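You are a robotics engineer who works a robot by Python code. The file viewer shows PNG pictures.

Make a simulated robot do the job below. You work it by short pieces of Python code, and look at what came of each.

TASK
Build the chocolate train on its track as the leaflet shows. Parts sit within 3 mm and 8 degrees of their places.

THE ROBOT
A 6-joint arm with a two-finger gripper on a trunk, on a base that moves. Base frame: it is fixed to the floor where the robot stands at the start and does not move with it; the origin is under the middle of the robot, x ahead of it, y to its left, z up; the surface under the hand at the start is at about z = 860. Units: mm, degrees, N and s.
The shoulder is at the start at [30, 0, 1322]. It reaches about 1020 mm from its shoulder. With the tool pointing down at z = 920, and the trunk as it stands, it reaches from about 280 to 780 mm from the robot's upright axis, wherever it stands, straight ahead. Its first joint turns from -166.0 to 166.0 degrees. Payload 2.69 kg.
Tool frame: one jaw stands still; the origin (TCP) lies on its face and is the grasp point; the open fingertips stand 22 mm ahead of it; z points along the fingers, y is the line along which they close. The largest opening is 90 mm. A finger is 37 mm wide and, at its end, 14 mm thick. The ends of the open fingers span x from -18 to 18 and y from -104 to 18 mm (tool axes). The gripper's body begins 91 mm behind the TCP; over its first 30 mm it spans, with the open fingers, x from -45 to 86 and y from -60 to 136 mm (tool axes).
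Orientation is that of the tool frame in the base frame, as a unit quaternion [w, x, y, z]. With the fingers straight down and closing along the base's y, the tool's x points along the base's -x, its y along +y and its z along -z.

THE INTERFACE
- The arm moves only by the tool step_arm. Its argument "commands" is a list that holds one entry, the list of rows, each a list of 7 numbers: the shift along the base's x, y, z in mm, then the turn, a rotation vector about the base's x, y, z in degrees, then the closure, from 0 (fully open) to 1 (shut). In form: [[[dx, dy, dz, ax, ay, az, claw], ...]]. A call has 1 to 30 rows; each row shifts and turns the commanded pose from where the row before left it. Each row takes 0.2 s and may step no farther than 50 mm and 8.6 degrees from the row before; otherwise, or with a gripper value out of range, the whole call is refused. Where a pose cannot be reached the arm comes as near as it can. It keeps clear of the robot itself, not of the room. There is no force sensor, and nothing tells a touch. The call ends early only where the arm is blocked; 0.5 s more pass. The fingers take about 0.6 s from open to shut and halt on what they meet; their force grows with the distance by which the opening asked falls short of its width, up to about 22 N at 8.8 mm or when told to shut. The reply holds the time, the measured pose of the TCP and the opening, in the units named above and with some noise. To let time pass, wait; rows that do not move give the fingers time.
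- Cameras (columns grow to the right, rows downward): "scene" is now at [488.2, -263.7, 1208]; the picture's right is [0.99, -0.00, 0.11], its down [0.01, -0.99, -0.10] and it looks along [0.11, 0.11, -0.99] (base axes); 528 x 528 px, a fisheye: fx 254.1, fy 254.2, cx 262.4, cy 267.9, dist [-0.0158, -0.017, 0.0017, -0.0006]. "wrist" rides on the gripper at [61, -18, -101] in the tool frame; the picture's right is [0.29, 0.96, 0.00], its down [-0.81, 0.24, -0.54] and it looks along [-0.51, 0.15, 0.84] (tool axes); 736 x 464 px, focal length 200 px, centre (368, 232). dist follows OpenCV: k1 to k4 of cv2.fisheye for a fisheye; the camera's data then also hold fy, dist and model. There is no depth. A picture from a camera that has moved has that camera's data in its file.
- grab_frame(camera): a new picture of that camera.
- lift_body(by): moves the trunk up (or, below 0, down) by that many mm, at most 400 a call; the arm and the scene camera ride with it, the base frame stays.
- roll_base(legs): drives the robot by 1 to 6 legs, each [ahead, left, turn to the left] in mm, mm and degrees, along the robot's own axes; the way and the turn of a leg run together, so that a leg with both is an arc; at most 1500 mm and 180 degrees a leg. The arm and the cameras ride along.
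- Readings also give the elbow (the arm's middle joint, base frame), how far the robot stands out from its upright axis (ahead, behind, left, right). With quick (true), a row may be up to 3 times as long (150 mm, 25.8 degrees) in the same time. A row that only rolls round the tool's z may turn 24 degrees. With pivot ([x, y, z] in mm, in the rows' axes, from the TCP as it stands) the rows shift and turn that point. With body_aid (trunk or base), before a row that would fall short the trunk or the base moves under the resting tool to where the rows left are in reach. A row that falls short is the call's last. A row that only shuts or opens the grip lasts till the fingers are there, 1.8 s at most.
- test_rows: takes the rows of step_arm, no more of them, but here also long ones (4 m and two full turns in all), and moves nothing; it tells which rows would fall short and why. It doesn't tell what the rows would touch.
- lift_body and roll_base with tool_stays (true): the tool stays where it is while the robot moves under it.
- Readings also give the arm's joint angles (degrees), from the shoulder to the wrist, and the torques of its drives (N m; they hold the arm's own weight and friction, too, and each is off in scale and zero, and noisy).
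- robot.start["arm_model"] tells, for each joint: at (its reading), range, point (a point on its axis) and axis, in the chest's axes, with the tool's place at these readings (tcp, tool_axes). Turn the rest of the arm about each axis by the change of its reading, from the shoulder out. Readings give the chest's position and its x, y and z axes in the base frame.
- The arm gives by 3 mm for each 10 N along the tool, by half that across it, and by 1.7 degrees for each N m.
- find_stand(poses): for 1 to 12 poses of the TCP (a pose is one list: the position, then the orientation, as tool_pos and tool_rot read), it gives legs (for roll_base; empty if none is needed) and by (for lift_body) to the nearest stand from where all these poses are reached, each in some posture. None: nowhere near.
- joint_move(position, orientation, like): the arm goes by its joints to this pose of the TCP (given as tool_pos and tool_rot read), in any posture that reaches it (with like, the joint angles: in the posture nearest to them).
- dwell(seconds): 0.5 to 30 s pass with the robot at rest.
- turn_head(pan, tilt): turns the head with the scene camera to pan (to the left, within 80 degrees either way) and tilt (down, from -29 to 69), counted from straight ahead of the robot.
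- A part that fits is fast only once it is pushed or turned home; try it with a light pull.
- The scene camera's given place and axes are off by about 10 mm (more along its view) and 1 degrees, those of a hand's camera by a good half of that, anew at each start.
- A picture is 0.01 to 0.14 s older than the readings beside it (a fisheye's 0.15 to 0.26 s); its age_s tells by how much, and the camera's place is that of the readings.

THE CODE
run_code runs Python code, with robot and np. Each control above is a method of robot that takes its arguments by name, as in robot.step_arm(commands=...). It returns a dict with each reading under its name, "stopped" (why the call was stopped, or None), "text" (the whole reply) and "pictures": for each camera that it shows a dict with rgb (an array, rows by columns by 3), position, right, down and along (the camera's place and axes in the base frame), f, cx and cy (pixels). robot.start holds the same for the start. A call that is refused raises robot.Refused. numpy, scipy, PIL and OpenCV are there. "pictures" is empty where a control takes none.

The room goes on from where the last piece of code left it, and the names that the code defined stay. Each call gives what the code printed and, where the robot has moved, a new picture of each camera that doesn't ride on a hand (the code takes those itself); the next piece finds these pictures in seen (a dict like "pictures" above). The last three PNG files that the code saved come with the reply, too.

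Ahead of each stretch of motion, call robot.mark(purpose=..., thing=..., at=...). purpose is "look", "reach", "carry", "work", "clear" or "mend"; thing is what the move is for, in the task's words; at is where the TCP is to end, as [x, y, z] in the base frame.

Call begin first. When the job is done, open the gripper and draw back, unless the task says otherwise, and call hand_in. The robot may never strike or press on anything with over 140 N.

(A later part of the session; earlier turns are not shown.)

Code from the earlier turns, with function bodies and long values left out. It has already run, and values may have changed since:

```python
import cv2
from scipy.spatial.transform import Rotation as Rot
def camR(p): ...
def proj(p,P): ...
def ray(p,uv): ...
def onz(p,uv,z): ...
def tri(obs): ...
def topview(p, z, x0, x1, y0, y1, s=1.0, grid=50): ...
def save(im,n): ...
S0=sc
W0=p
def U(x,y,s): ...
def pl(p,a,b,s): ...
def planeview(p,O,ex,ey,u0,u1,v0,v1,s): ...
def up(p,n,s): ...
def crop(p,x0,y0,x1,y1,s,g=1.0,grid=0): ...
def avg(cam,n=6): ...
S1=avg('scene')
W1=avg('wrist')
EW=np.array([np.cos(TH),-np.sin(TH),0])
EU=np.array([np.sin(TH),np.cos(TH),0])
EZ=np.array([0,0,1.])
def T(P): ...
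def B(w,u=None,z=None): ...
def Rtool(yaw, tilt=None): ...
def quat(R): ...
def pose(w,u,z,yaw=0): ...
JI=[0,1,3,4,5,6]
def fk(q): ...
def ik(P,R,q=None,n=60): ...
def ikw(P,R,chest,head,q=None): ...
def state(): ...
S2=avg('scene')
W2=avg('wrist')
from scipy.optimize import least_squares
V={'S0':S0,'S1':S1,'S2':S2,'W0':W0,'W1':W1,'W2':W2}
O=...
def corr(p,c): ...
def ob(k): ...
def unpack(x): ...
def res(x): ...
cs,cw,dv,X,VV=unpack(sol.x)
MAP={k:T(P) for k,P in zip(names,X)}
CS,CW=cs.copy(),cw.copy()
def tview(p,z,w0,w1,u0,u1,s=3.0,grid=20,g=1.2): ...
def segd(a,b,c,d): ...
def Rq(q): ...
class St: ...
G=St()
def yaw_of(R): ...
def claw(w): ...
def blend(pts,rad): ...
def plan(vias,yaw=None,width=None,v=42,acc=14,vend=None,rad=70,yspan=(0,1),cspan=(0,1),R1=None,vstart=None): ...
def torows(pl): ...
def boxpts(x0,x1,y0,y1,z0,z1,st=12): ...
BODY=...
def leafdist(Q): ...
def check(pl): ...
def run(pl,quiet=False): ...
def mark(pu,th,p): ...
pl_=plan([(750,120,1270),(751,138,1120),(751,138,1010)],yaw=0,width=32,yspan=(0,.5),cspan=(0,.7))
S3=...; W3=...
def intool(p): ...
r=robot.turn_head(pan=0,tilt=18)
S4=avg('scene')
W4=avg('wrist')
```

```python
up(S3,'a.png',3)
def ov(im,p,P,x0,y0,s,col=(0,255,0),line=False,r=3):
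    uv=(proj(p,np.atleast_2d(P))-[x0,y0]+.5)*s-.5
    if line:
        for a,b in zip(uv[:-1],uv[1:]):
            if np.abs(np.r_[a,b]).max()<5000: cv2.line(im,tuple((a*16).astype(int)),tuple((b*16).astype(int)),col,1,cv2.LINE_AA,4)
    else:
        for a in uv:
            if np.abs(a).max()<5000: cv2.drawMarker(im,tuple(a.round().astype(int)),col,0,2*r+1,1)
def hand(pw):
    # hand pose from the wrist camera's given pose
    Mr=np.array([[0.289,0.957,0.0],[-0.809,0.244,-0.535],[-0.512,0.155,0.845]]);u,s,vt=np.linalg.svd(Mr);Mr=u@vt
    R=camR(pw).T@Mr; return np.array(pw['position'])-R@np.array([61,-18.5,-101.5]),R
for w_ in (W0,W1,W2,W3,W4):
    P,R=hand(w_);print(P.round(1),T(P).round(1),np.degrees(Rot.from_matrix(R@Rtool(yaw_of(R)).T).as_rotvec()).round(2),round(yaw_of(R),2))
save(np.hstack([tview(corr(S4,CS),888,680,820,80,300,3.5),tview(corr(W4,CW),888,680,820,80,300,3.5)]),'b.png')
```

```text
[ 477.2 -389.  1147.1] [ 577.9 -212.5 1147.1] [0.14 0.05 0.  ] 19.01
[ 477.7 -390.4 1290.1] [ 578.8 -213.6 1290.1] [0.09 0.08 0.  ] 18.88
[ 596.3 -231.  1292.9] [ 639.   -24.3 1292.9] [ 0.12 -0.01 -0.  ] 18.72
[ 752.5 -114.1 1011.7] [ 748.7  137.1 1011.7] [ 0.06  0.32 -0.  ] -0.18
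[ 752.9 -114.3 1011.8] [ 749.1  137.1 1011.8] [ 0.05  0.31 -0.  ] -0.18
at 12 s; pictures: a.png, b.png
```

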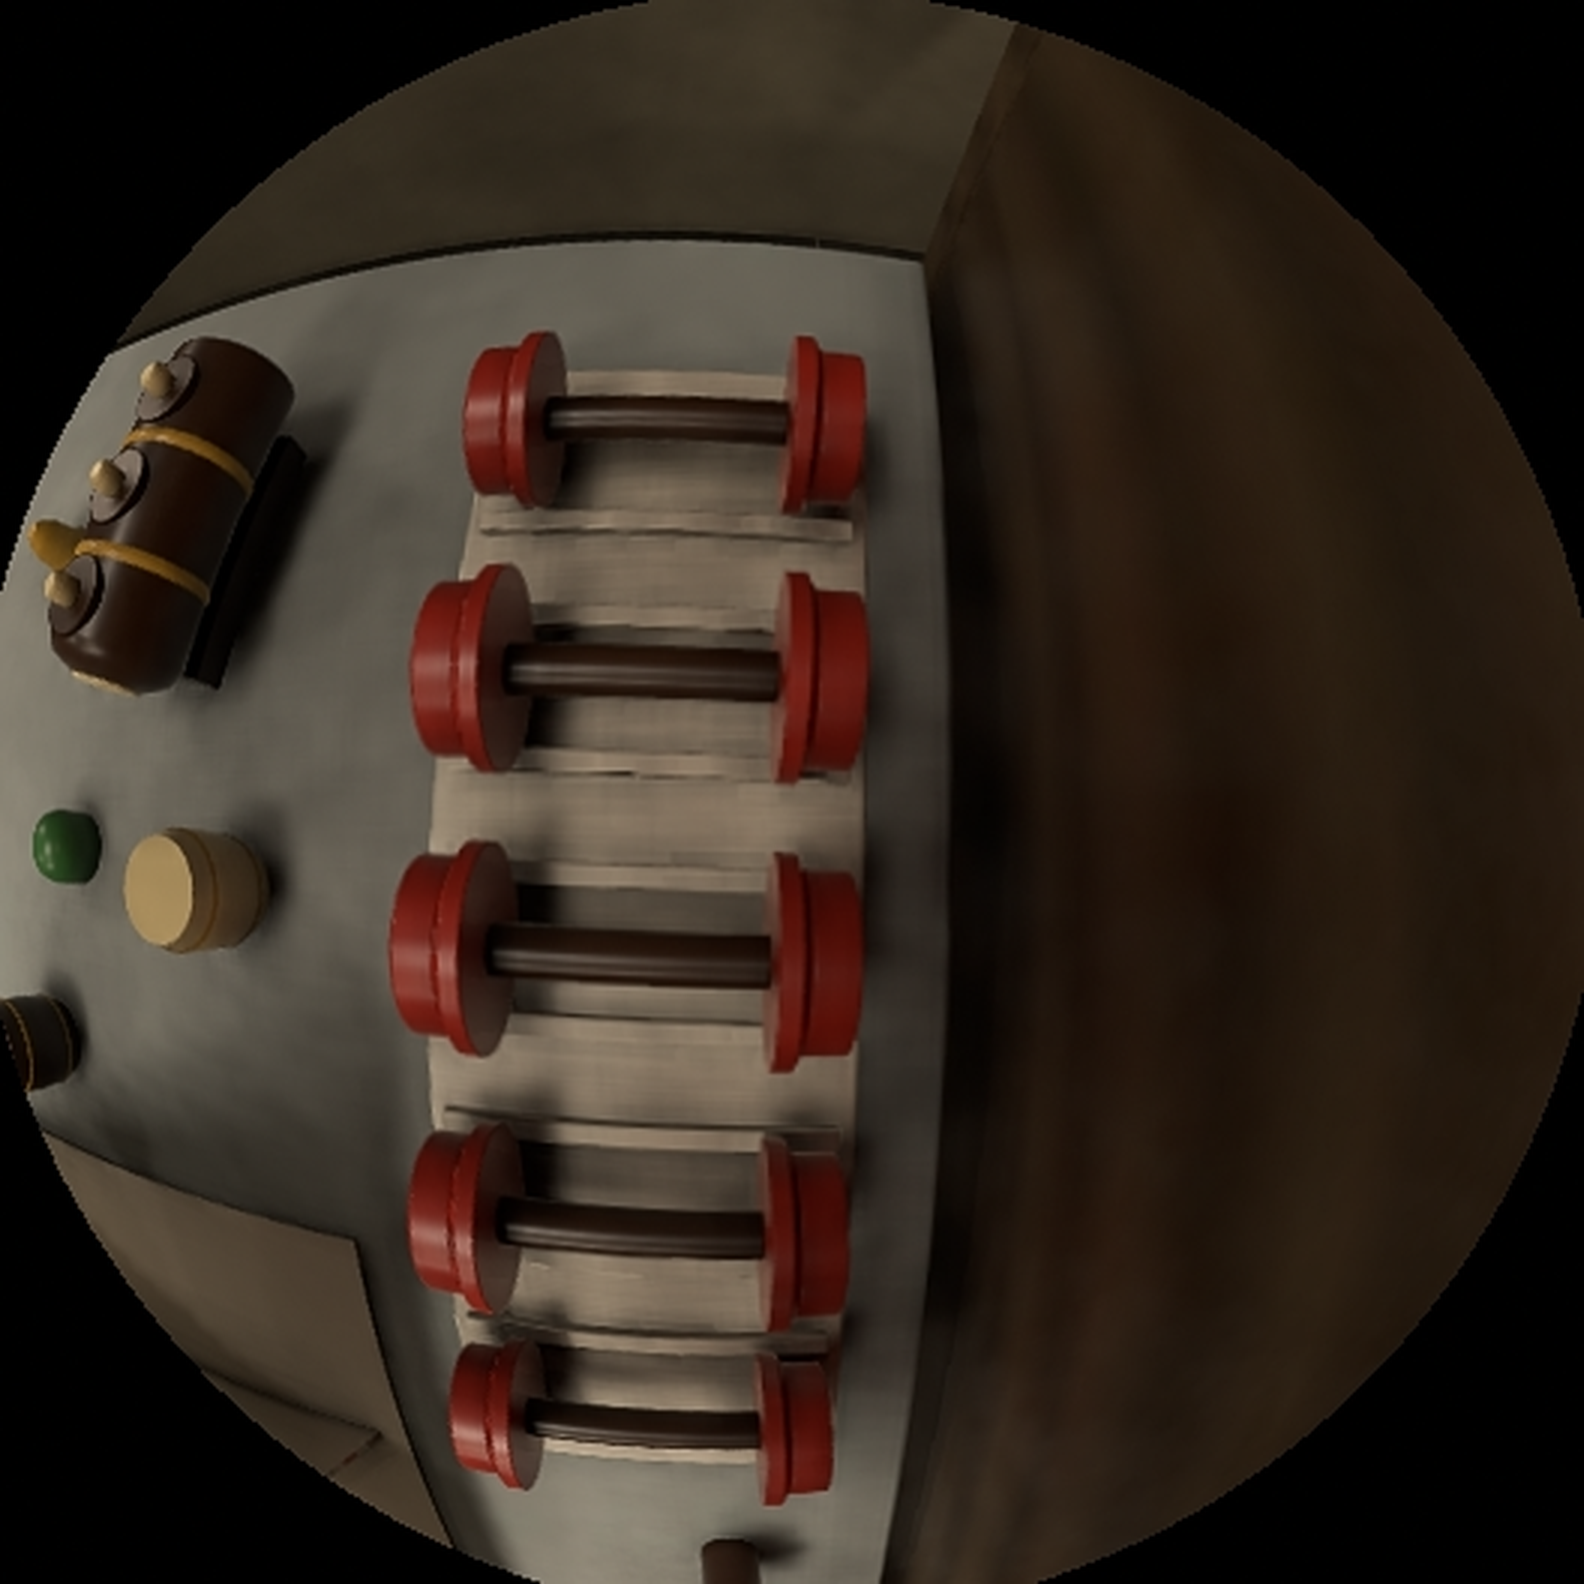

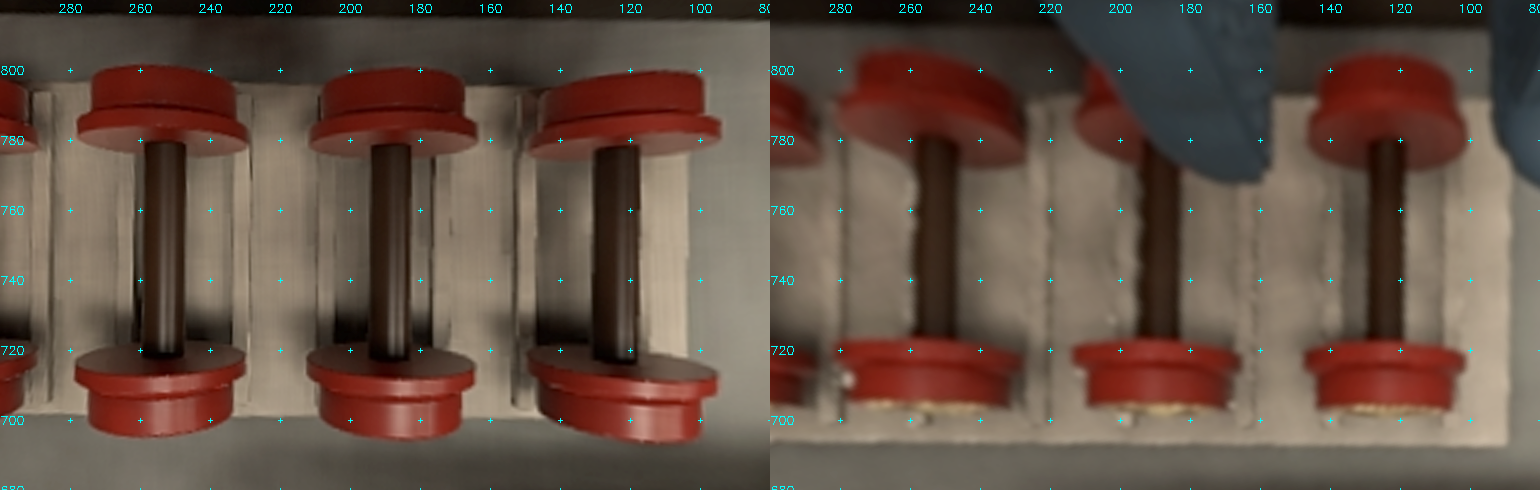

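```python
from scipy.spatial import ConvexHull
from scipy.ndimage import map_coordinates, gaussian_filter
from matplotlib.path import Path as _P
```

```text
Traceback (most recent call last):
  File "code18", line 4, in <module>
    from matplotlib.path import Path as _P
ModuleNotFoundError: No module named 'matplotlib'
at 12 s; pictures: none, as the robot has not moved
```

```python
from scipy.spatial import ConvexHull
from scipy.ndimage import map_coordinates, gaussian_filter
def Bm(P): P=np.asarray(P,float); return P[...,0:1]*EW+P[...,1:2]*EU+P[...,2:3]*EZ
def circ(r,h,n=36):
    a=np.arange(n)*2*np.pi/n; return np.c_[r*np.cos(a),r*np.sin(a),np.full(n,h)]
def rev(prof,n=36): return np.vstack([circ(r,h,n) for r,h in prof])
def box(x0,x1,y0,y1,z0,z1): return np.array([[x,y,z] for x in(x0,x1) for y in(y0,y1) for z in(z0,z1)],float)
def place(P,c,yaw=0,tw=0,tu=0):
    # local (x=w,y=u,z) -> table coords -> base
    R=Rot.from_rotvec(np.radians([tw,tu,0])).as_matrix()@Rot.from_rotvec([0,0,np.radians(yaw)]).as_matrix()
    return Bm(P@R.T+np.asarray(c,float))
def prep(p):
    if 'lab' not in p:
        f=(p['rgb'].astype(np.float32)/255)**0.75
        p['lab']=np.stack([gaussian_filter(f[...,i],0.5) for i in range(3)],-1)
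        r=gaussian_filter(p['rgb'].astype(np.float32),(1,1,0))
        m=((r[...,2]>r[...,0]*1.18+1)).astype(np.uint8)
        m=cv2.morphologyEx(m,cv2.MORPH_OPEN,np.ones((3,3),np.uint8))
        if p.get('model')=='fisheye':
            yy,xx=np.mgrid[:528,:528]; m|=(np.hypot(xx-p['cx'],yy-p['cy'])>266).astype(np.uint8)
        p['bad']=cv2.dilate(m,np.ones((5,5),np.uint8))
    return p
def hulls(p,pieces):
    o=np.array(p['position']);allc=np.vstack(pieces).mean(0)-o;allc/=np.linalg.norm(allc)
    e1=np.cross(allc,[0.3,0.5,0.1]);e1/=np.linalg.norm(e1);e2=np.cross(allc,e1)
    N=lambda P:np.c_[(P-o)@e1,(P-o)@e2]/np.maximum((P-o)@allc,1)[:,None]
    return [ConvexHull(N(P),qhull_options='QJ') for P in pieces],N
def inside3(h3,o,P,eps=0.4):
    # does the segment camera->P pass through convex piece
    A=h3.equations[:,:3];b=h3.equations[:,3]+eps
    d=P-o;num=-(A@o+b);den=d@A.T
    with np.errstate(divide='ignore',invalid='ignore'): t=num[None]/den
    t0=np.where(den<0,t,-np.inf).max(1);t1=np.where(den>0,t,np.inf).min(1)
    return t0,t1
def samples(p,pieces,use=None,step=2.0,outer=False):
    hs,N=hulls(p,pieces);o=np.array(p['position']);out=[]
    h3=[ConvexHull(P,qhull_options='QJ') for P in pieces]
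    for k,(P,h) in enumerate(zip(pieces,hs)):
        if use is not None and k not in use: continue
        v=h.vertices;i=v;j=np.roll(v,-1)
        uv=proj(p,P);ln=np.linalg.norm(uv[j]-uv[i],axis=1);ln=np.minimum(ln,600);c=np.r_[0,np.cumsum(ln)]
        s=np.arange(step/2,c[-1],step);e=np.searchsorted(c,s)-1;t=(s-c[e])/ln[e]
        I,J=i[e],j[e];X=P[I]*(1-t[:,None])+P[J]*t[:,None]
        dX=P[J]-P[I];dX/=np.linalg.norm(dX,axis=1)[:,None]+1e-9
        a=proj(p,X);tn=proj(p,X+dX*.1)-a;tn/=np.linalg.norm(tn,axis=1)[:,None]+1e-12
        n=np.c_[tn[:,1],-tn[:,0]];n*=np.sign(np.sum(n*(a-proj(p,P.mean(0))),1))[:,None]
        ok=np.ones(len(X),bool)
        for m,hh in enumerate(h3):
            if m==k: continue
            t0,t1=inside3(hh,o,X,eps=(-.8 if outer else 0.3))
            ok&=~((t0<t1)&((t0<1.0)|outer))
        H,W=p['rgb'].shape[:2];ok&=(a[:,0]>3)&(a[:,0]<W-4)&(a[:,1]>3)&(a[:,1]<H-4)
        ai=np.clip(a.round().astype(int),0,[W-1,H-1]);ok&=prep(p)['bad'][ai[:,1],ai[:,0]]==0
        for q in np.where(ok)[0]: out.append((k,I[q],J[q],t[q],a[q,0],a[q,1],n[q,0],n[q,1]))
    return np.array(out).reshape(-1,8)
def edges(p,S,rng=3.0,thr=0.025):
    if not len(S): return S,np.zeros((0,2)),np.zeros(0)
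    d=np.arange(-rng-1,rng+1.01,.25);a=S[:,4:6];n=S[:,6:8];tn=np.c_[-n[:,1],n[:,0]]
    prof=0
    for o in (-.8,0,.8):
        Q=a[:,None]+n[:,None]*d[None,:,None]+tn[:,None]*o
        prof=prof+np.stack([map_coordinates(p['lab'][...,c],[Q[...,1],Q[...,0]],order=1,mode='nearest') for c in range(3)],-1)/3
    df=prof[:,6:]-prof[:,:-6];dd=d[3:-3]
    ch=df-df.mean(-1,keepdims=True)*0.6
    g=np.linalg.norm(ch,axis=-1)*(1-0.3*(dd/rng)**2)
    k=g[:,1:-1].argmax(1)+1;r=np.arange(len(k));g0,g1,g2=g[r,k-1],g[r,k],g[r,k+1]
    ok=(g1>thr)&(g1>=g0)&(g1>=g2)
    off=dd[k]+.25*np.clip((g0-g2)/(2*(g0-2*g1+g2)-1e-9),-1,1)
    return S[ok],(a+n*off[:,None])[ok],np.minimum(1,g1/0.08)[ok]
def eres(p,pieces,E):
    S,tg,wt=E
    if not len(S): return np.zeros(0)
    off=np.r_[0,np.cumsum([len(P) for P in pieces])];A=np.vstack(pieces);k=off[S[:,0].astype(int)]
    X=A[k+S[:,1].astype(int)]*(1-S[:,3:4])+A[k+S[:,2].astype(int)]*S[:,3:4]
    return np.sum((proj(p,X)-tg)*S[:,6:8],1)*wt
def fit(model,x0,views,sig,rngs=(4,3,2,1.5),use=None,outer=False,show=None,pr=True,thr=.025):
    x=np.array(x0,float);x0=x.copy();sig=np.array(sig,float);fr=sig>0
    for rg in rngs:
        pcs=model(x);E=[edges(prep(p),samples(p,pcs,use,outer=outer),rg,thr) for p in views]
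        def f(y):
            z=x.copy();z[fr]=y;pcs=model(z)
            return np.concatenate([eres(p,pcs,e)/.4 for p,e in zip(views,E)]+[(y-x0[fr])/sig[fr]])
        s=least_squares(f,x[fr],loss='cauchy',f_scale=1.2);x[fr]=s.x
    pcs=model(x)
    if pr: print(np.round(x,1).tolist(),'n',[len(e[0]) for e in E],'med',[round(float(np.median(np.abs(eres(p,pcs,e)))),2) if len(e[0]) else None for p,e in zip(views,E)])
    if show: showm(views,pcs,show,use=use,outer=outer)
    return x
def showm(views,pcs,name,size=760,use=None,outer=False,pad=14,g=1.5,extra=None):
    ims=[]
    for p in views:
        uv=proj(p,np.vstack([P for k,P in enumerate(pcs) if use is None or k in use]));H,W=p['rgb'].shape[:2];uv=np.clip(uv[uv[:,0]>-5000],0,[W,H])
        if not len(uv): continue
        c=(uv.min(0)+uv.max(0))/2;h=int(min(max((uv.max(0)-uv.min(0)).max()/2+pad,24),H/2));x0=int(np.clip(c[0]-h,0,W-2*h));y0=int(np.clip(c[1]-h,0,H-2*h));s=size/(2*h)
        im=crop(p,x0,y0,x0+2*h,y0+2*h,s,g);im=np.ascontiguousarray(cv2.resize(im,(size,size)))
        for a in samples(p,pcs,use,step=max(1.,7/s),outer=outer)[:,4:6]:
            q=(a-[x0,y0]+.5)*s-.5;cv2.circle(im,tuple((q*16).astype(int)),16,(0,255,80),-1,cv2.LINE_AA,4)
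        if extra is not None: ov(im,p,extra,x0,y0,s,(0,200,255),r=5)
        ims.append(im)
    if len(ims)>2:
        if len(ims)%2: ims.append(np.zeros_like(ims[0]))
        im=np.vstack([np.hstack(ims[i:i+2]) for i in range(0,len(ims),2)])
    else: im=np.hstack(ims)
    save(im,name)
def wsl(sh):
    ra,g,tf,rf,wo,rt=sh
    L=[rev([(ra,-g),(ra,g)],24)]
    for s in(1,-1): L+=[rev([(rf,s*g),(rf,s*(g+tf))]),rev([(rt,s*(g+tf)),(rt,s*wo)])]
    return [P[:,[2,0,1]] for P in L]
def wsm(x): return [place(P,x[:3],x[3],0,x[4]) for P in wsl(x[5:])]
for p in (S2,S3,S4,W2,W4): prep(p)
vs=[corr(S4,CS),corr(S3,CS),corr(W4,CW)]
x=fit(wsm,[750,188,888,0,0,5.5,31,5,23,50,20],vs,[5,5,5,3,0,2,3,2,3,3,3],show='a.png')
```

```text
[747.9, 188.8, 890.1, -0.5, 0.0, 5.8, 29.8, 4.4, 23.1, 45.6, 19.7] n [349, 275, 147] med [0.14, 0.42, 0.42]
at 12 s; pictures: a.png
```

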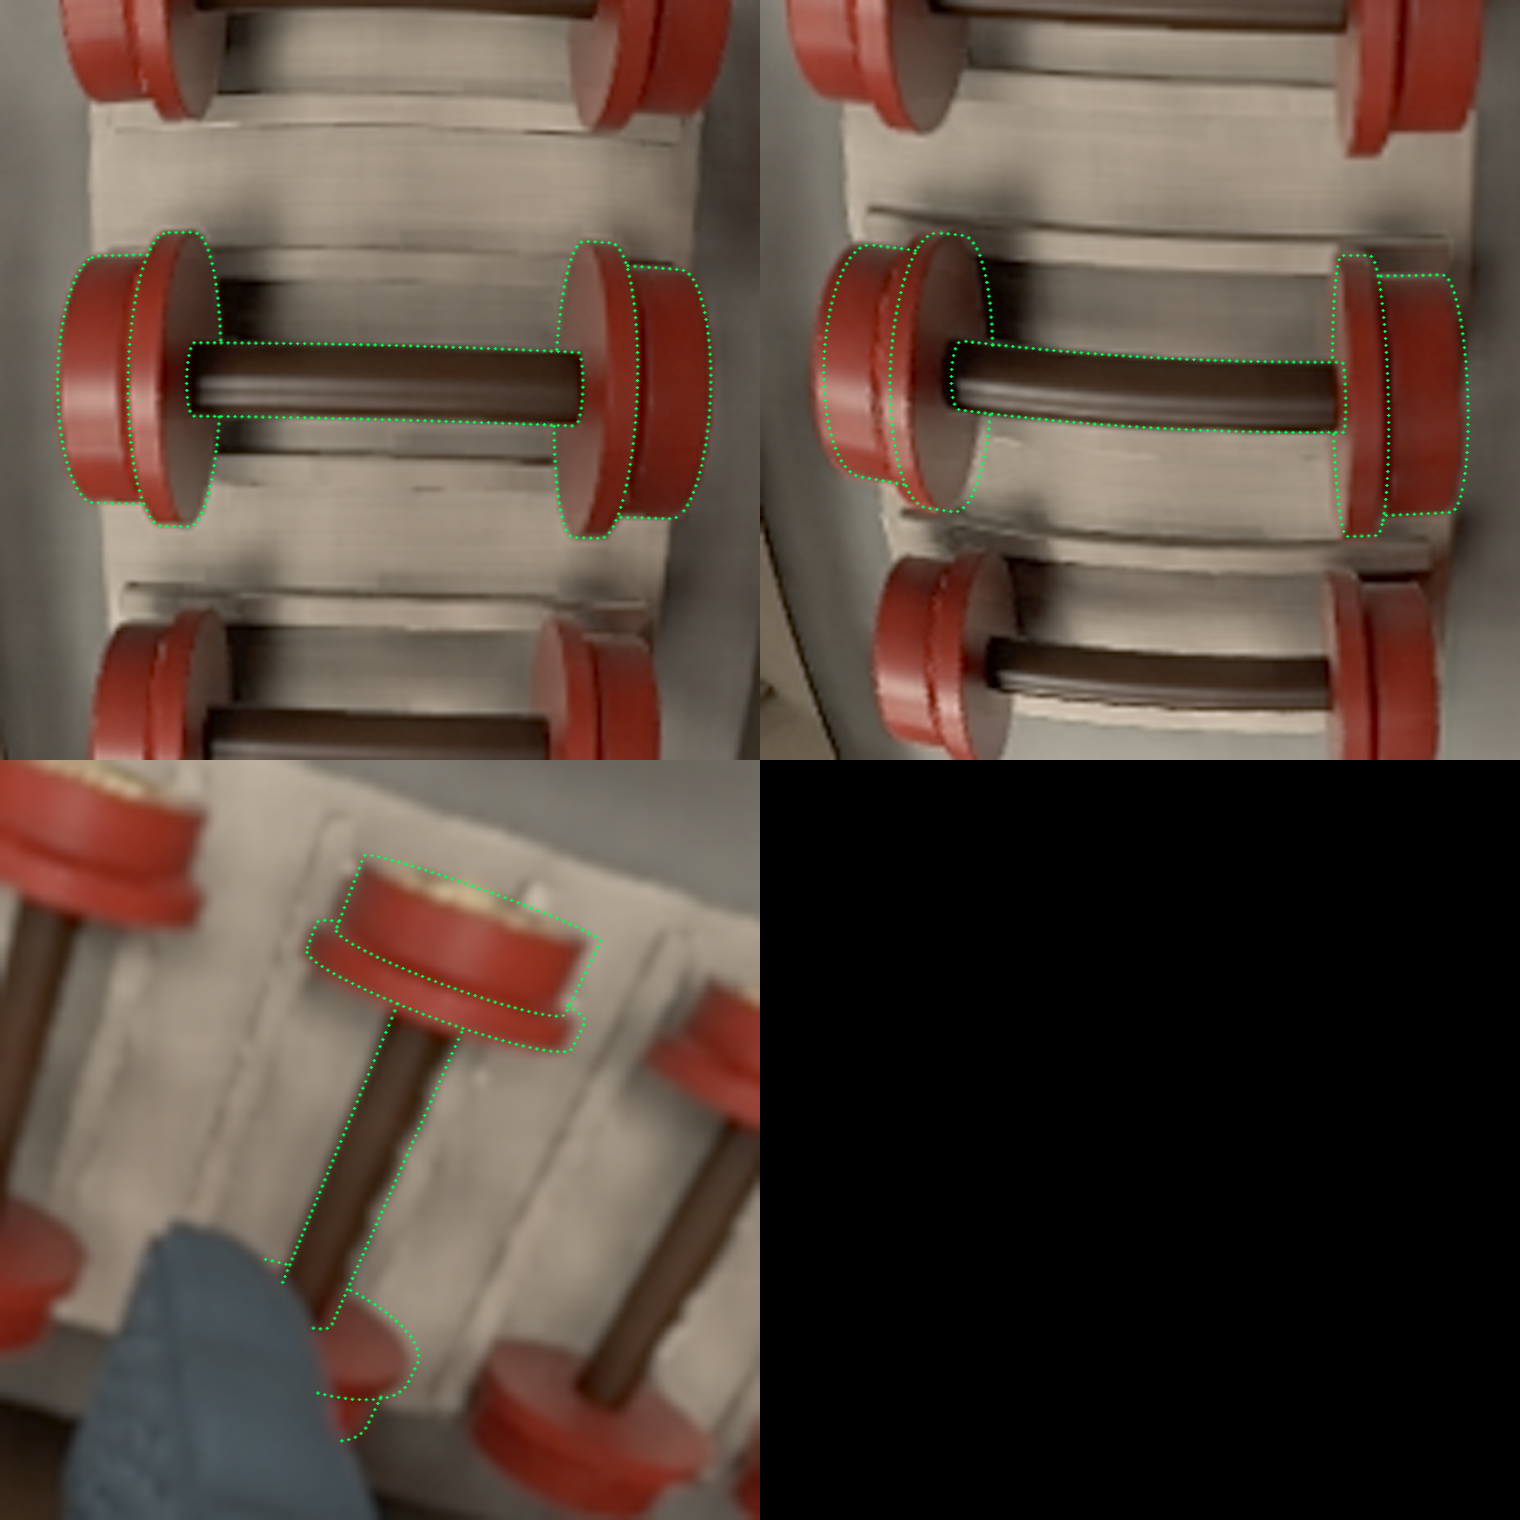

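```python
V.update(S3=S3,W3=W3,S4=S4,W4=W4)
O['tBL'].update(S3=(924,261),W4=(1100,535))
O['stand']=dict(S2=(810,832),S3=(357,1239),S4=(466,781),W4=(826,179))
O['rack1'].update(W4=(677,201)); O.pop('rack2')
O['cream']=dict(S2=(823,650),S3=(158,891),S4=(266,414),W4=(1090,154))
O['dome'].update(S3=(67,847),S4=(154,456))
O['chim'].update(W4=(522,326))
OBJ={}
def rackm(x):
    L=[]
    for i in range(5): L+=wsm(np.r_[x[6+4*i:10+4*i],0,x[:6]])
    return L
OBJ['rack']=dict(m=rackm,x=np.r_[x[5:],np.ravel([[748+.4*i,124+64*i,890,0] for i in range(5)])],sig=np.r_[np.ones(6)*2,np.tile([9,9,9,3],5)],views=['S2','S3','S4','W4','W2','S1'],use=None,outer=False)
PRI=[]
def cams(cs,cw,dv,groups):
    VV={}
    for n,p in V.items():
        q=corr(prep(p),cs if n[0]=='S' else cw);d=dv[groups.index(n[1:])]
        q['position']=q['position']+d[:3]
        R=camR(q)@Rot.from_rotvec(np.radians(d[3:])).as_matrix().T;q['right'],q['down'],q['along']=R;VV[n]=q
    return VV
DV={}
def joint(rngs=(3,2,1.5),extra=None):
    global CS,CW,VV,MAP
    groups=sorted({n[1:] for n in V});ng=len(groups);names=list(O)
    dv=np.array([DV.get(g,np.zeros(6)) for g in groups]);VV=cams(CS,CW,dv,groups)
    X=np.array([tri([(VV[v],uv) for v,uv in ob(k)])[0] for k in names])
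    on=list(OBJ);sz=np.cumsum([0]+[len(OBJ[k]['x']) for k in on]);xo0=np.concatenate([OBJ[k]['x'] for k in on]);sg=np.concatenate([OBJ[k]['sig'] for k in on]);sg=np.maximum(sg,1e-3)
    x=np.r_[CS,CW,dv.ravel(),X.ravel(),xo0];a=12+6*ng;b=a+X.size
    byv={v:[(i,U(*O[k][v],3 if v[0]=='S' else 2)) for i,k in enumerate(names) if v in O[k]] for v in V}
    for rg in rngs:
        VV=cams(x[:6],x[6:12],x[12:a].reshape(-1,6),groups);E={}
        for i,k in enumerate(on):
            o=OBJ[k];pcs=o['m'](x[b+sz[i]:b+sz[i+1]])
            for v in o['views']: E[k,v]=edges(VV[v],samples(VV[v],pcs,o['use'],step=3.,outer=o['outer']),rg)
        cache={}
        def f(x):
            VV=cams(x[:6],x[6:12],x[12:a].reshape(-1,6),groups);X=x[a:b].reshape(-1,3);r=[]
            for v,l in byv.items():
                if l: r.append(((proj(VV[v],X[[i for i,_ in l]])-np.array([u for _,u in l]))/.5).ravel())
            for i,k in enumerate(on):
                xx=x[b+sz[i]:b+sz[i+1]];key=(k,xx.tobytes())
                if key not in cache: cache[key]=OBJ[k]['m'](xx)
                for v in OBJ[k]['views']: r.append(eres(VV[v],cache[key],E[k,v])/1.0)
            i=names.index
            pr=np.r_[x[:6]/[8,8,16,1,1,1],x[6:12]/[4,4,6,.6,.6,.6],(x[12:a].reshape(-1,6)/[.5,.5,.5,.07,.07,.07]).ravel(),(x[b:]-xo0)/sg,(X[i('tFL'),2]-X[i('tBR'),2])/.3,(X[i('tFL'),2]-X[i('tBL'),2])/.3,(X[i('tFL'),2]-860)/6]
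            r=np.concatenate(r);r=np.sign(r)*np.sqrt(np.log1p(r*r/1.0))*1.0
            return np.r_[r,pr,extra(x,VV) if extra else []]
        s=least_squares(f,x,max_nfev=8,x_scale='jac');x=s.x
    CS,CW=x[:6].copy(),x[6:12].copy();VV=cams(CS,CW,x[12:a].reshape(-1,6),groups)
    for g,d in zip(groups,x[12:a].reshape(-1,6)): DV[g]=d.copy()
    MAP={k:T(P) for k,P in zip(names,x[a:b].reshape(-1,3))}
    for i,k in enumerate(on): OBJ[k]['x']=x[b+sz[i]:b+sz[i+1]].copy()
    sd=np.sqrt(np.diag(np.linalg.inv(s.jac.T@s.jac)))
    print('CS',CS.round(2),'+-',sd[:6].round(2));print('CW',CW.round(2),'+-',sd[6:12].round(2));print({g:d.round(2).tolist() for g,d in DV.items()})
    for k in on: pcs=OBJ[k]['m'](OBJ[k]['x']);print(k,{v:(len(E[k,v][0]),round(float(np.median(np.abs(eres(VV[v],pcs,E[k,v])))),2)) for v in OBJ[k]['views'] if len(E[k,v][0])})
import time;t0=time.time()
joint();print(time.time()-t0)
print(OBJ['rack']['x'][:6].round(2));print(OBJ['rack']['x'][6:].reshape(5,4).round(1));print({k:MAP[k].round(1).tolist() for k in('tFL','tBL','stand','rack1','cream','dome')})
showm([VV['S4'],VV['S3'],VV['W4'],VV['S2']],rackm(OBJ['rack']['x']),'a.png')
```

```text
CS [ 5.05 -3.05 23.22  0.05  0.23  1.14] +- [2.07 1.15 0.97 0.11 0.06 0.11]
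CW [-1.47  2.39 -1.52  0.64  0.39 -0.52] +- [1.36 1.91 1.22 0.09 0.09 0.13]
{'0': [-0.03, -0.16, 0.02, -0.09, -0.01, -0.09], '1': [-0.18, -0.29, -0.02, 0.06, 0.04, 0.02], '2': [0.25, 0.76, -0.15, -0.02, -0.05, 0.06], '3': [0.32, -0.66, -0.43, 0.01, -0.02, -0.0], '4': [-0.41, 0.37, 0.57, 0.04, 0.02, 0.02]}
rack {'S2': (379, 0.24), 'S3': (1025, 0.13), 'S4': (906, 0.13), 'W4': (577, 0.23), 'W2': (176, 0.39), 'S1': (301, 0.18)}
30.350106716156006
[ 5.68 29.83  4.26 22.98 45.49 19.62]
[[ 7.503e+02  1.243e+02  8.905e+02 -6.000e-01]
 [ 7.510e+02  1.880e+02  8.910e+02 -6.000e-01]
 [ 7.516e+02  2.515e+02  8.912e+02 -6.000e-01]
 [ 7.523e+02  3.123e+02  8.913e+02 -6.000e-01]
 [ 7.529e+02  3.785e+02  8.912e+02 -7.000e-01]]
{'tFL': [254.8, 488.1, 859.0], 'tBL': [832.2, 484.8, 859.0], 'stand': [664.8, 158.4, 860.2], 'rack1': [695.1, 88.0, 870.5], 'cream': [629.4, 258.2, 901.0], 'dome': [552.6, 266.6, 868.7]}
at 12 s; pictures: a.png
```

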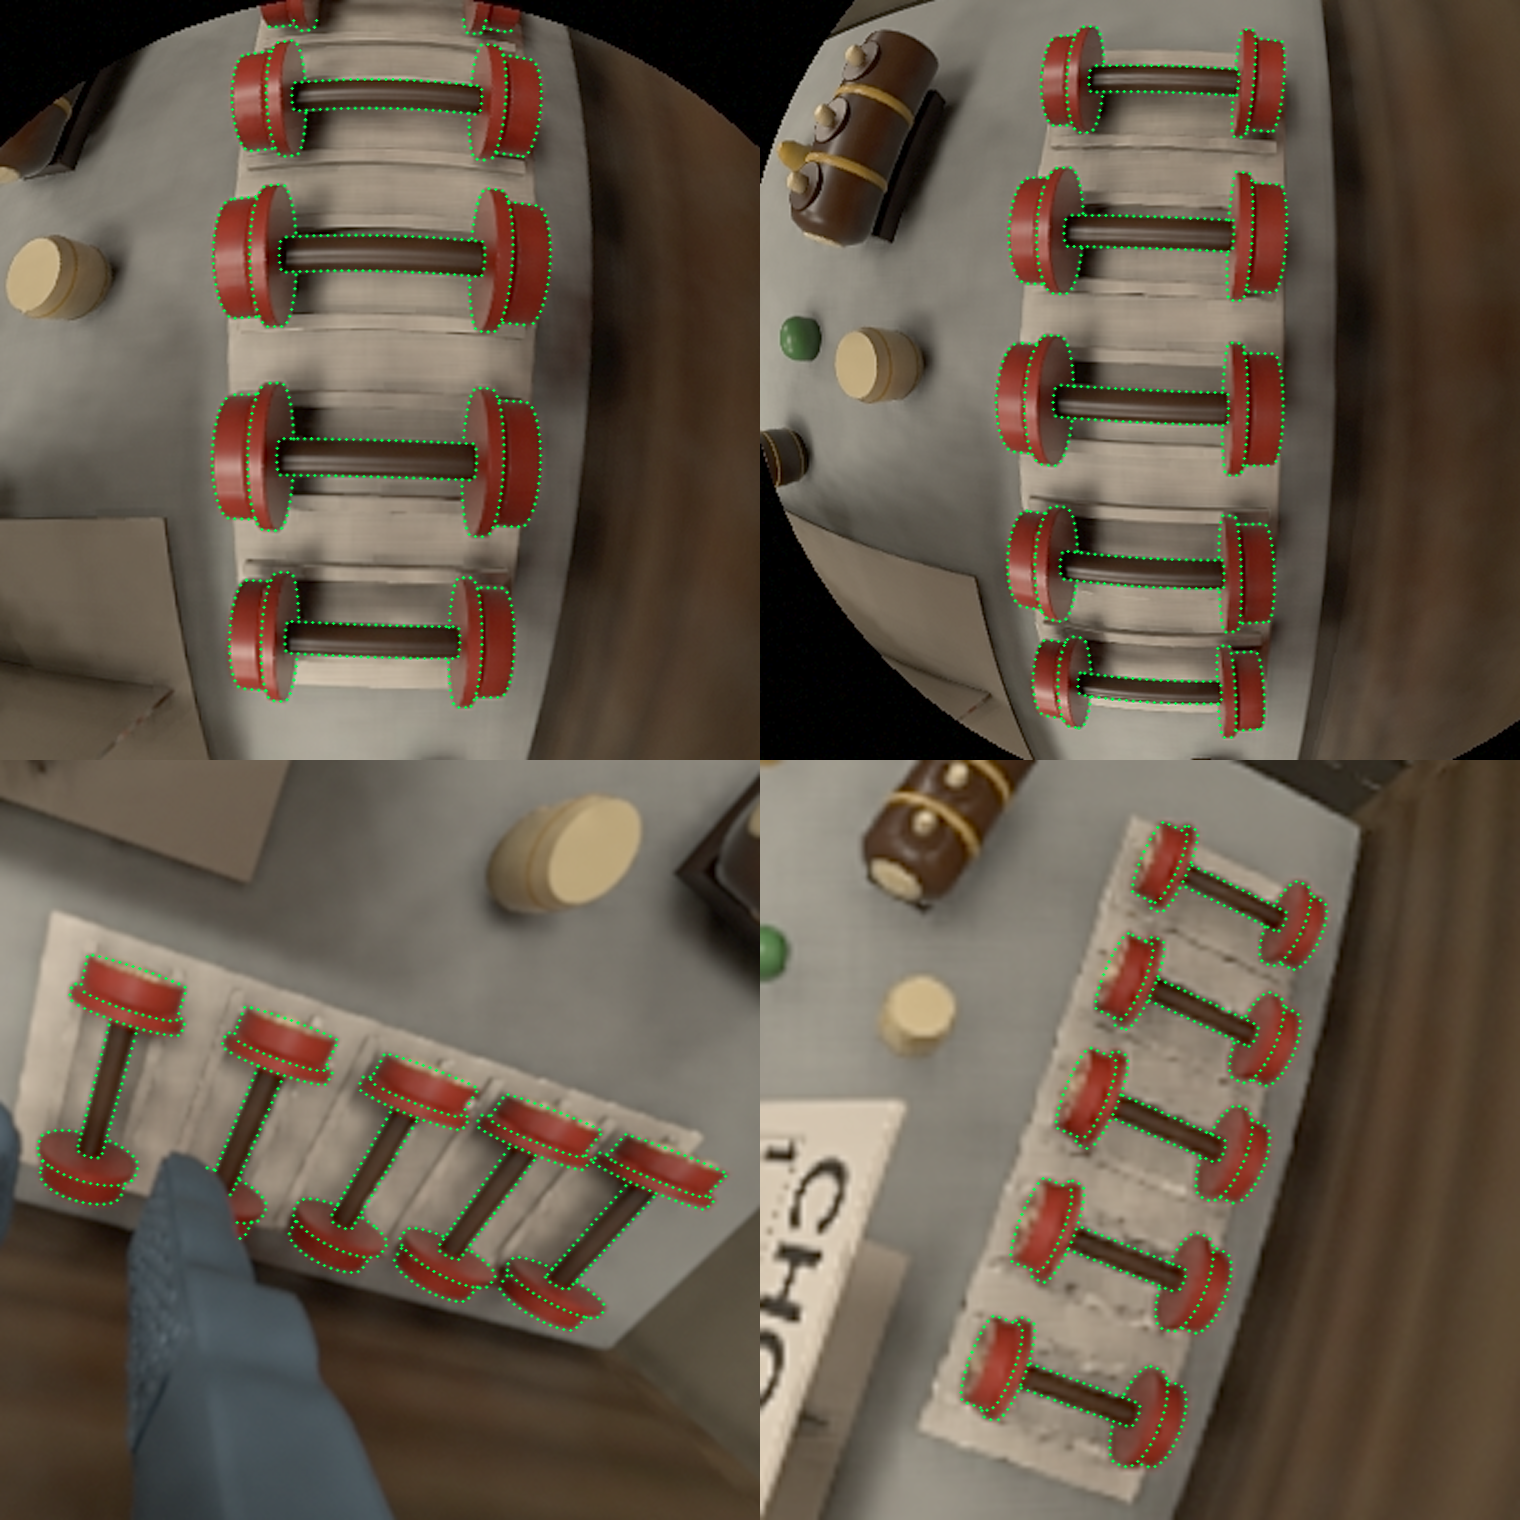

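```python
np.set_printoptions(suppress=True,linewidth=200)
def toolcam(p,pw,c):
    P,R=hand(pw);q=corr(p,c);q['position']=R.T@(q['position']-P);q['right'],q['down'],q['along']=camR(q)@R;return q
tw=toolcam(W4,W4,CW);ts=toolcam(S4,W4,CS);tw0=toolcam(W2,W2,CW)
print(tw['position'].round(1),ts['position'].round(1))
def onx(p,uv,x,ax=0):
    d=ray(p,uv);o=np.array(p['position']);return o+d*((x-o[ax])/d[:,ax])[:,None]
def sideview(p,x,y0,y1,z0,z1,s=6,g=2.0):
    im=planeview(p,np.array([x,0,0.]),np.array([0,1.,0]),np.array([0,0,-1.]),y0,y1,-z1,-z0,s)
    im=np.ascontiguousarray(((im/255.)**(1/g)*255).astype(np.uint8))
    for y in range(int(np.ceil(y0/10))*10,y1,10):
        cv2.putText(im,str(y),(int((y-y0)*s)-10,12),0,.4,(0,255,255),1)
        for z in range(int(np.ceil(z0/10))*10,z1,10):
            cv2.drawMarker(im,(int((y-y0)*s),int((z-z0)*s)),(0,255,255),0,4,1)
    for z in range(int(np.ceil(z0/10))*10,z1,10): cv2.putText(im,str(z),(0,int((z-z0)*s)+4),0,.4,(0,255,255),1)
    return im
save(np.hstack([sideview(tw,18.5,-80,45,-100,45,5.5),sideview(tw0,18.5,-125,25,-100,45,5.5)]),'a.png')
im=crop(S4,150,380,350,528,6,2.2)
for y in (0,14): ov(im,ts,np.array([[-18.5,y,-20],[-18.5,y,22],[18.5,y,22],[18.5,y,-20]]),150,380,6,(0,255,0) if y==0 else (255,255,0),line=True)
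save(im,'b.png')
```

```text
[  59.4  -19.6 -104.1] [ -4.9  76.6 -31.5]
at 12 s; pictures: a.png, b.png
```

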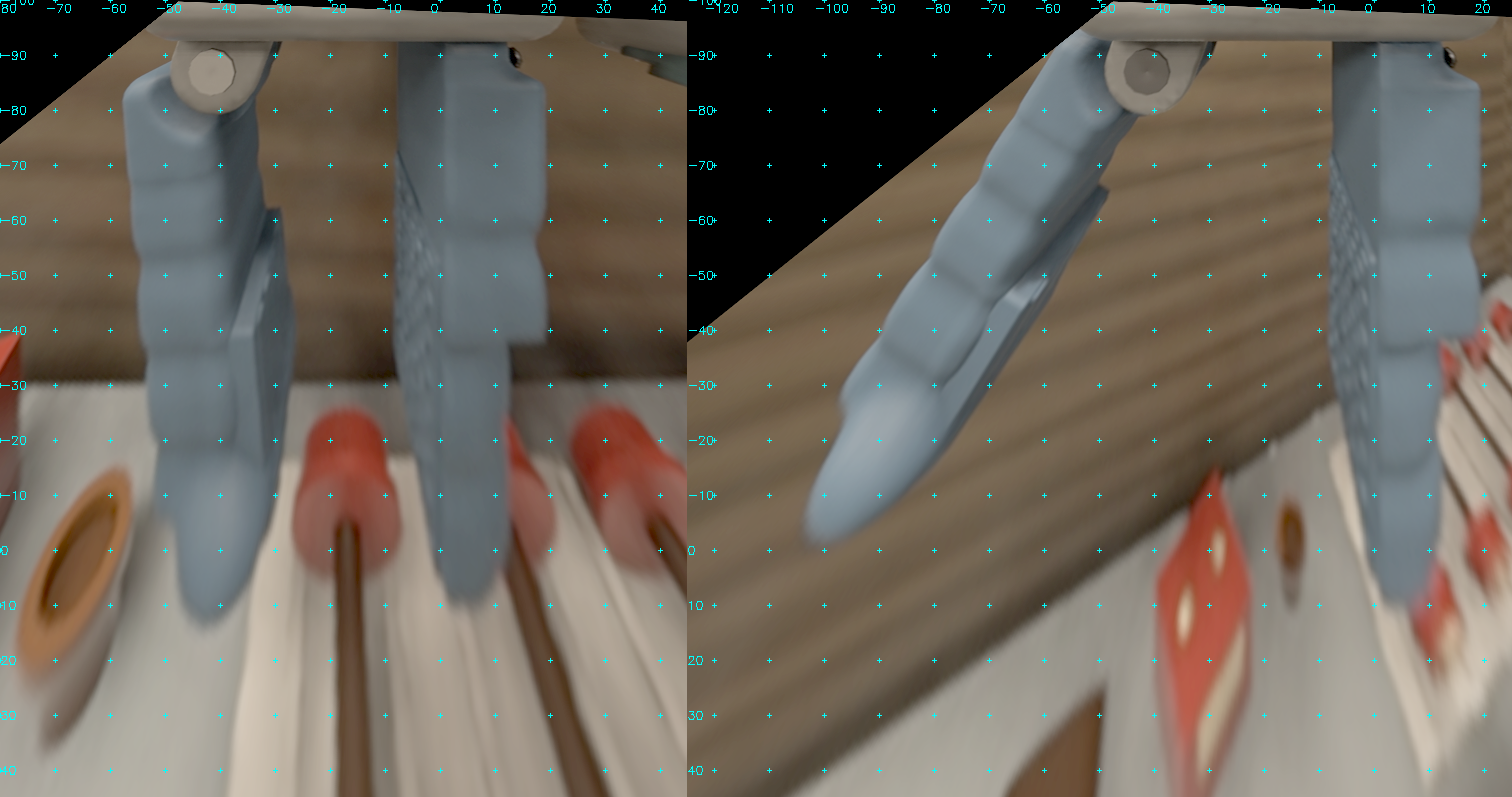

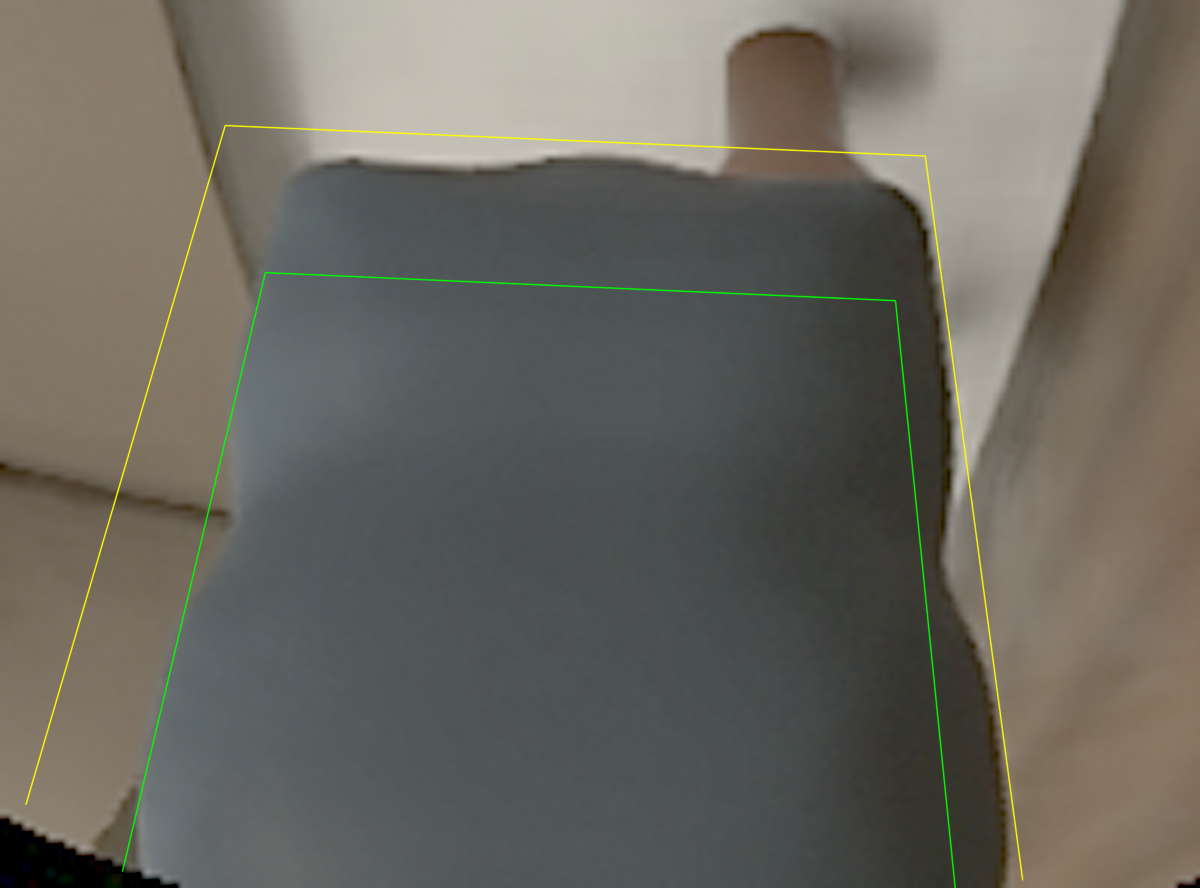

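```python
BODY=np.vstack([boxpts(-45,86,-60,60,-150,-91),boxpts(-45,45,45,140,-220,-60),boxpts(-50,50,-50,50,-260,-150),boxpts(-20,20,-70,22,-91,-30),boxpts(-18,18,-60,18,-30,22)])
G.off=B(-2.4,-0.7,2.2)
def go(vias,**k):
    o=T(G.off);return plan([np.array(p,float)-o for p in vias],**k)
def grip(w,n=1): return [(G.P,G.R,claw(w))]*n
def then(pl,w,n=1): return pl+[(pl[-1][0],pl[-1][1],claw(w))]*n
SH={}
def snap(name,upd=True,n=5):
    w=prep(avg('wrist',n));s=prep(avg('scene',n));P,R=hand(w)
    if upd: G.off=P-G.P
    SH[name]=(s,w);G.H=(P,R)
    print(name,'hand',T(P).round(1),'off',T(P-G.P).round(1),'yaw %.2f'%yaw_of(R),'tilt',T(np.degrees(Rot.from_matrix(R@Rtool(yaw_of(R)).T).as_rotvec())).round(2)[:2])
    return [corr(s,CS),corr(w,CW)]
def both(v,name='v.png',g=1.35):
    a=crop(v[0],0,0,528,528,1.4,g);b=crop(v[1],130,0,640,464,740/464,g);h=min(a.shape[0],b.shape[0]);save(np.hstack([a[:h],b[:h]]),name)
WS=OBJ['rack']['x'][6:].reshape(5,4).copy();WSH=OBJ['rack']['x'][:6].copy()
tgt=(WS[0,0],WS[0,1]+6.7,WS[0,2]+8)
pl_=go([(tgt[0],tgt[1]+2,930),tgt],yaw=-0.4,width=27,vend=(20,8),rad=20)
if check(pl_):
    mark('reach','wheelset',tgt); run(pl_); v=snap('a1');both(v)
    x=fit(wsm,np.r_[WS[0],0,WSH],v,[3,3,3,2,0]+[0]*6,show='a.png')
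```

```text
rows 8 hand-leaflet 42 arm axis-leaflet 108 ikerr 0.0 q end [25. 93. 49.  0. 38. -6.] | every row is in reach
t 13.5 cmd [752.7 131.7 896.3] meas-cmd [-1.1  1.2  2.5] rot [ 0.19  0.26 -0.18] grip 27.0 q [24.6, 91.7, 0.0, 51.2, 0.3, 37.1, -5.4] tq [-1.72, -35.53, 2.3, -6.04, 0.28, 0.19, -0.4] chest [126.1, 156.0, 1466.4]
a1 hand [752.5 133.2 898.6] off [-0.2  1.5  2.3] yaw -0.68 tilt [0.13 0.12]
[751.9, 123.8, 889.2, -0.9, 0.0, 5.7, 29.8, 4.3, 23.0, 45.5, 19.6] n [413, 207] med [0.22, 0.59]
at 14 s; pictures: scene, v.png, a.png
```

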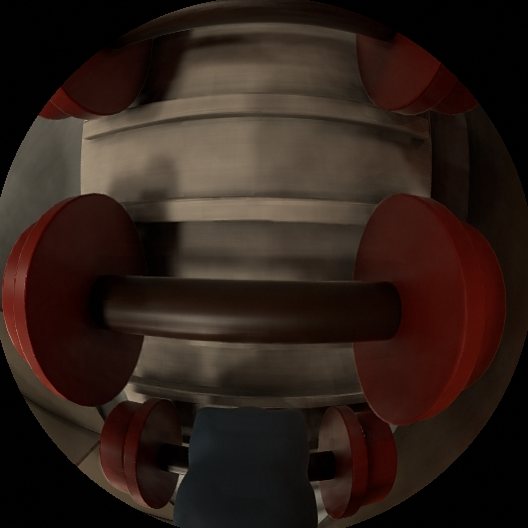

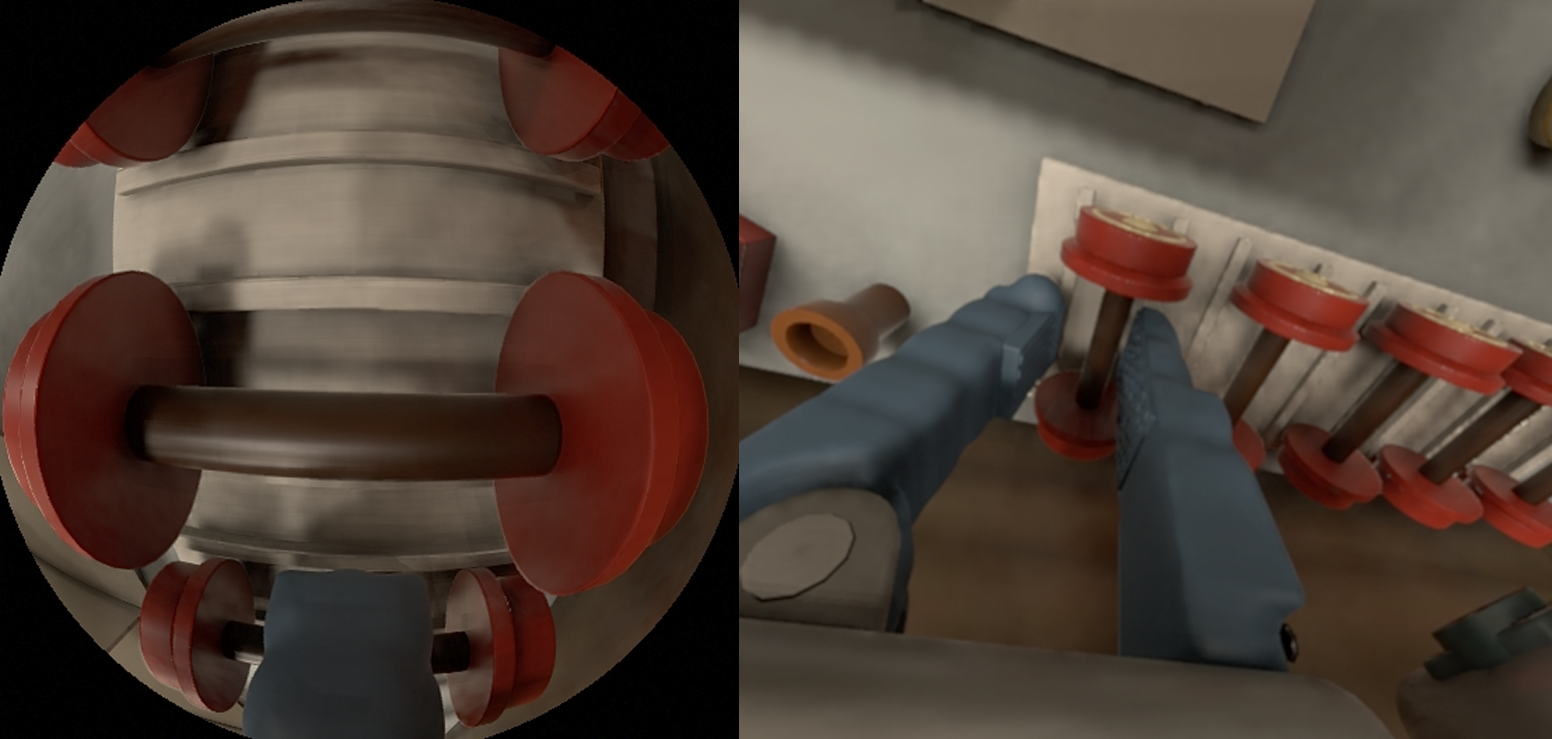

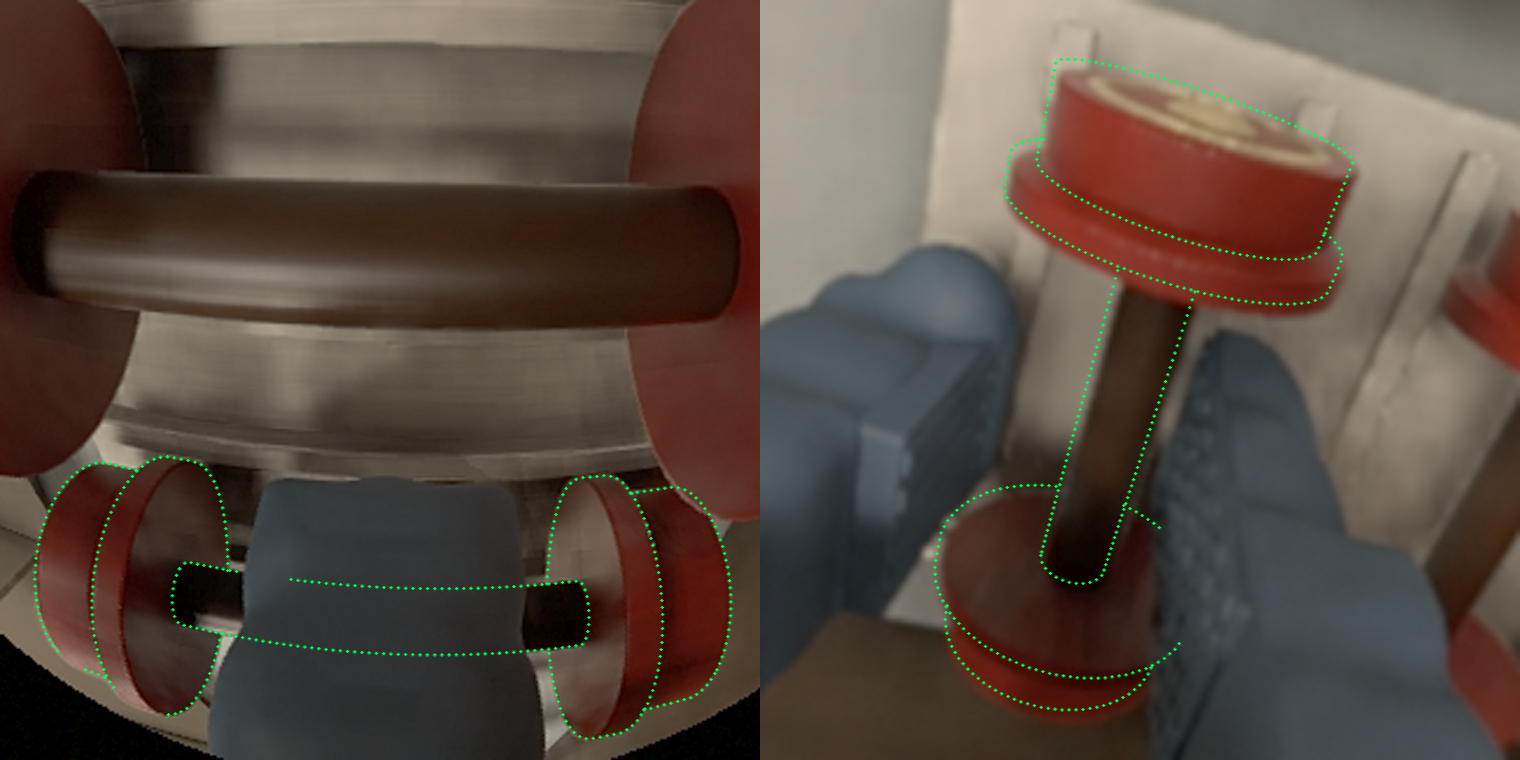

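```python
def rel(s,w):
    P,R=hand(w);return (R.T@(s['position']-P)).round(2),np.degrees(Rot.from_matrix(camR(s)@R).as_rotvec()).round(2)
for s,w in ((S0,W0),(S1,W1),(S2,W2),(S3,W3),(S4,W4),SH['a1']): print(*rel(s,w))
r=robot.grab_frame(camera='wrist');print(r['text'],{k:v for k,v in r['pictures']['wrist'].items() if k!='rgb'})
print({k:v for k,v in G.r['pictures'].get('scene',{}).items() if k!='rgb'}, G.r['pictures'].keys())
q=np.array(G.r['joint angles'])[JI];p_,R_,_,_=fk(q);Ca=np.array(G.r['chest axes']).T;print(T(Ca@p_+G.r['chest position']),T(G.r['tool_pos']))
```

```text
[-10.95 125.49 -60.61] [   9.92   -9.24 -179.16]
[-10.25 126.39 -62.37] [   9.83   -9.45 -179.04]
[ -9.9  124.76 -60.18] [   9.72   -9.36 -179.08]
[-11.16 125.68 -60.93] [   9.88   -9.45 -179.1 ]
[  0.12  80.88 -54.52] [   0.01   28.31 -177.71]
[  0.93  80.06 -55.  ] [  -0.13   28.29 -177.7 ]
taken {'position': array([ 691.3, -116.2, 1000.2]), 'right': array([0.0503, 0.9987, 0.003 ]), 'down': array([ 0.8445, -0.0441,  0.5338]), 'along': array([ 0.5332, -0.0243, -0.8456]), 'f': 200.1, 'cx': 368.0, 'cy': 232.0, 'age_s': 0.116}
{} dict_keys([])
[750.32447241 133.20222934 902.18105961] [751.60162134 132.83456929 898.8       ]
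at 14 s; pictures: none, as the robot has not moved
```

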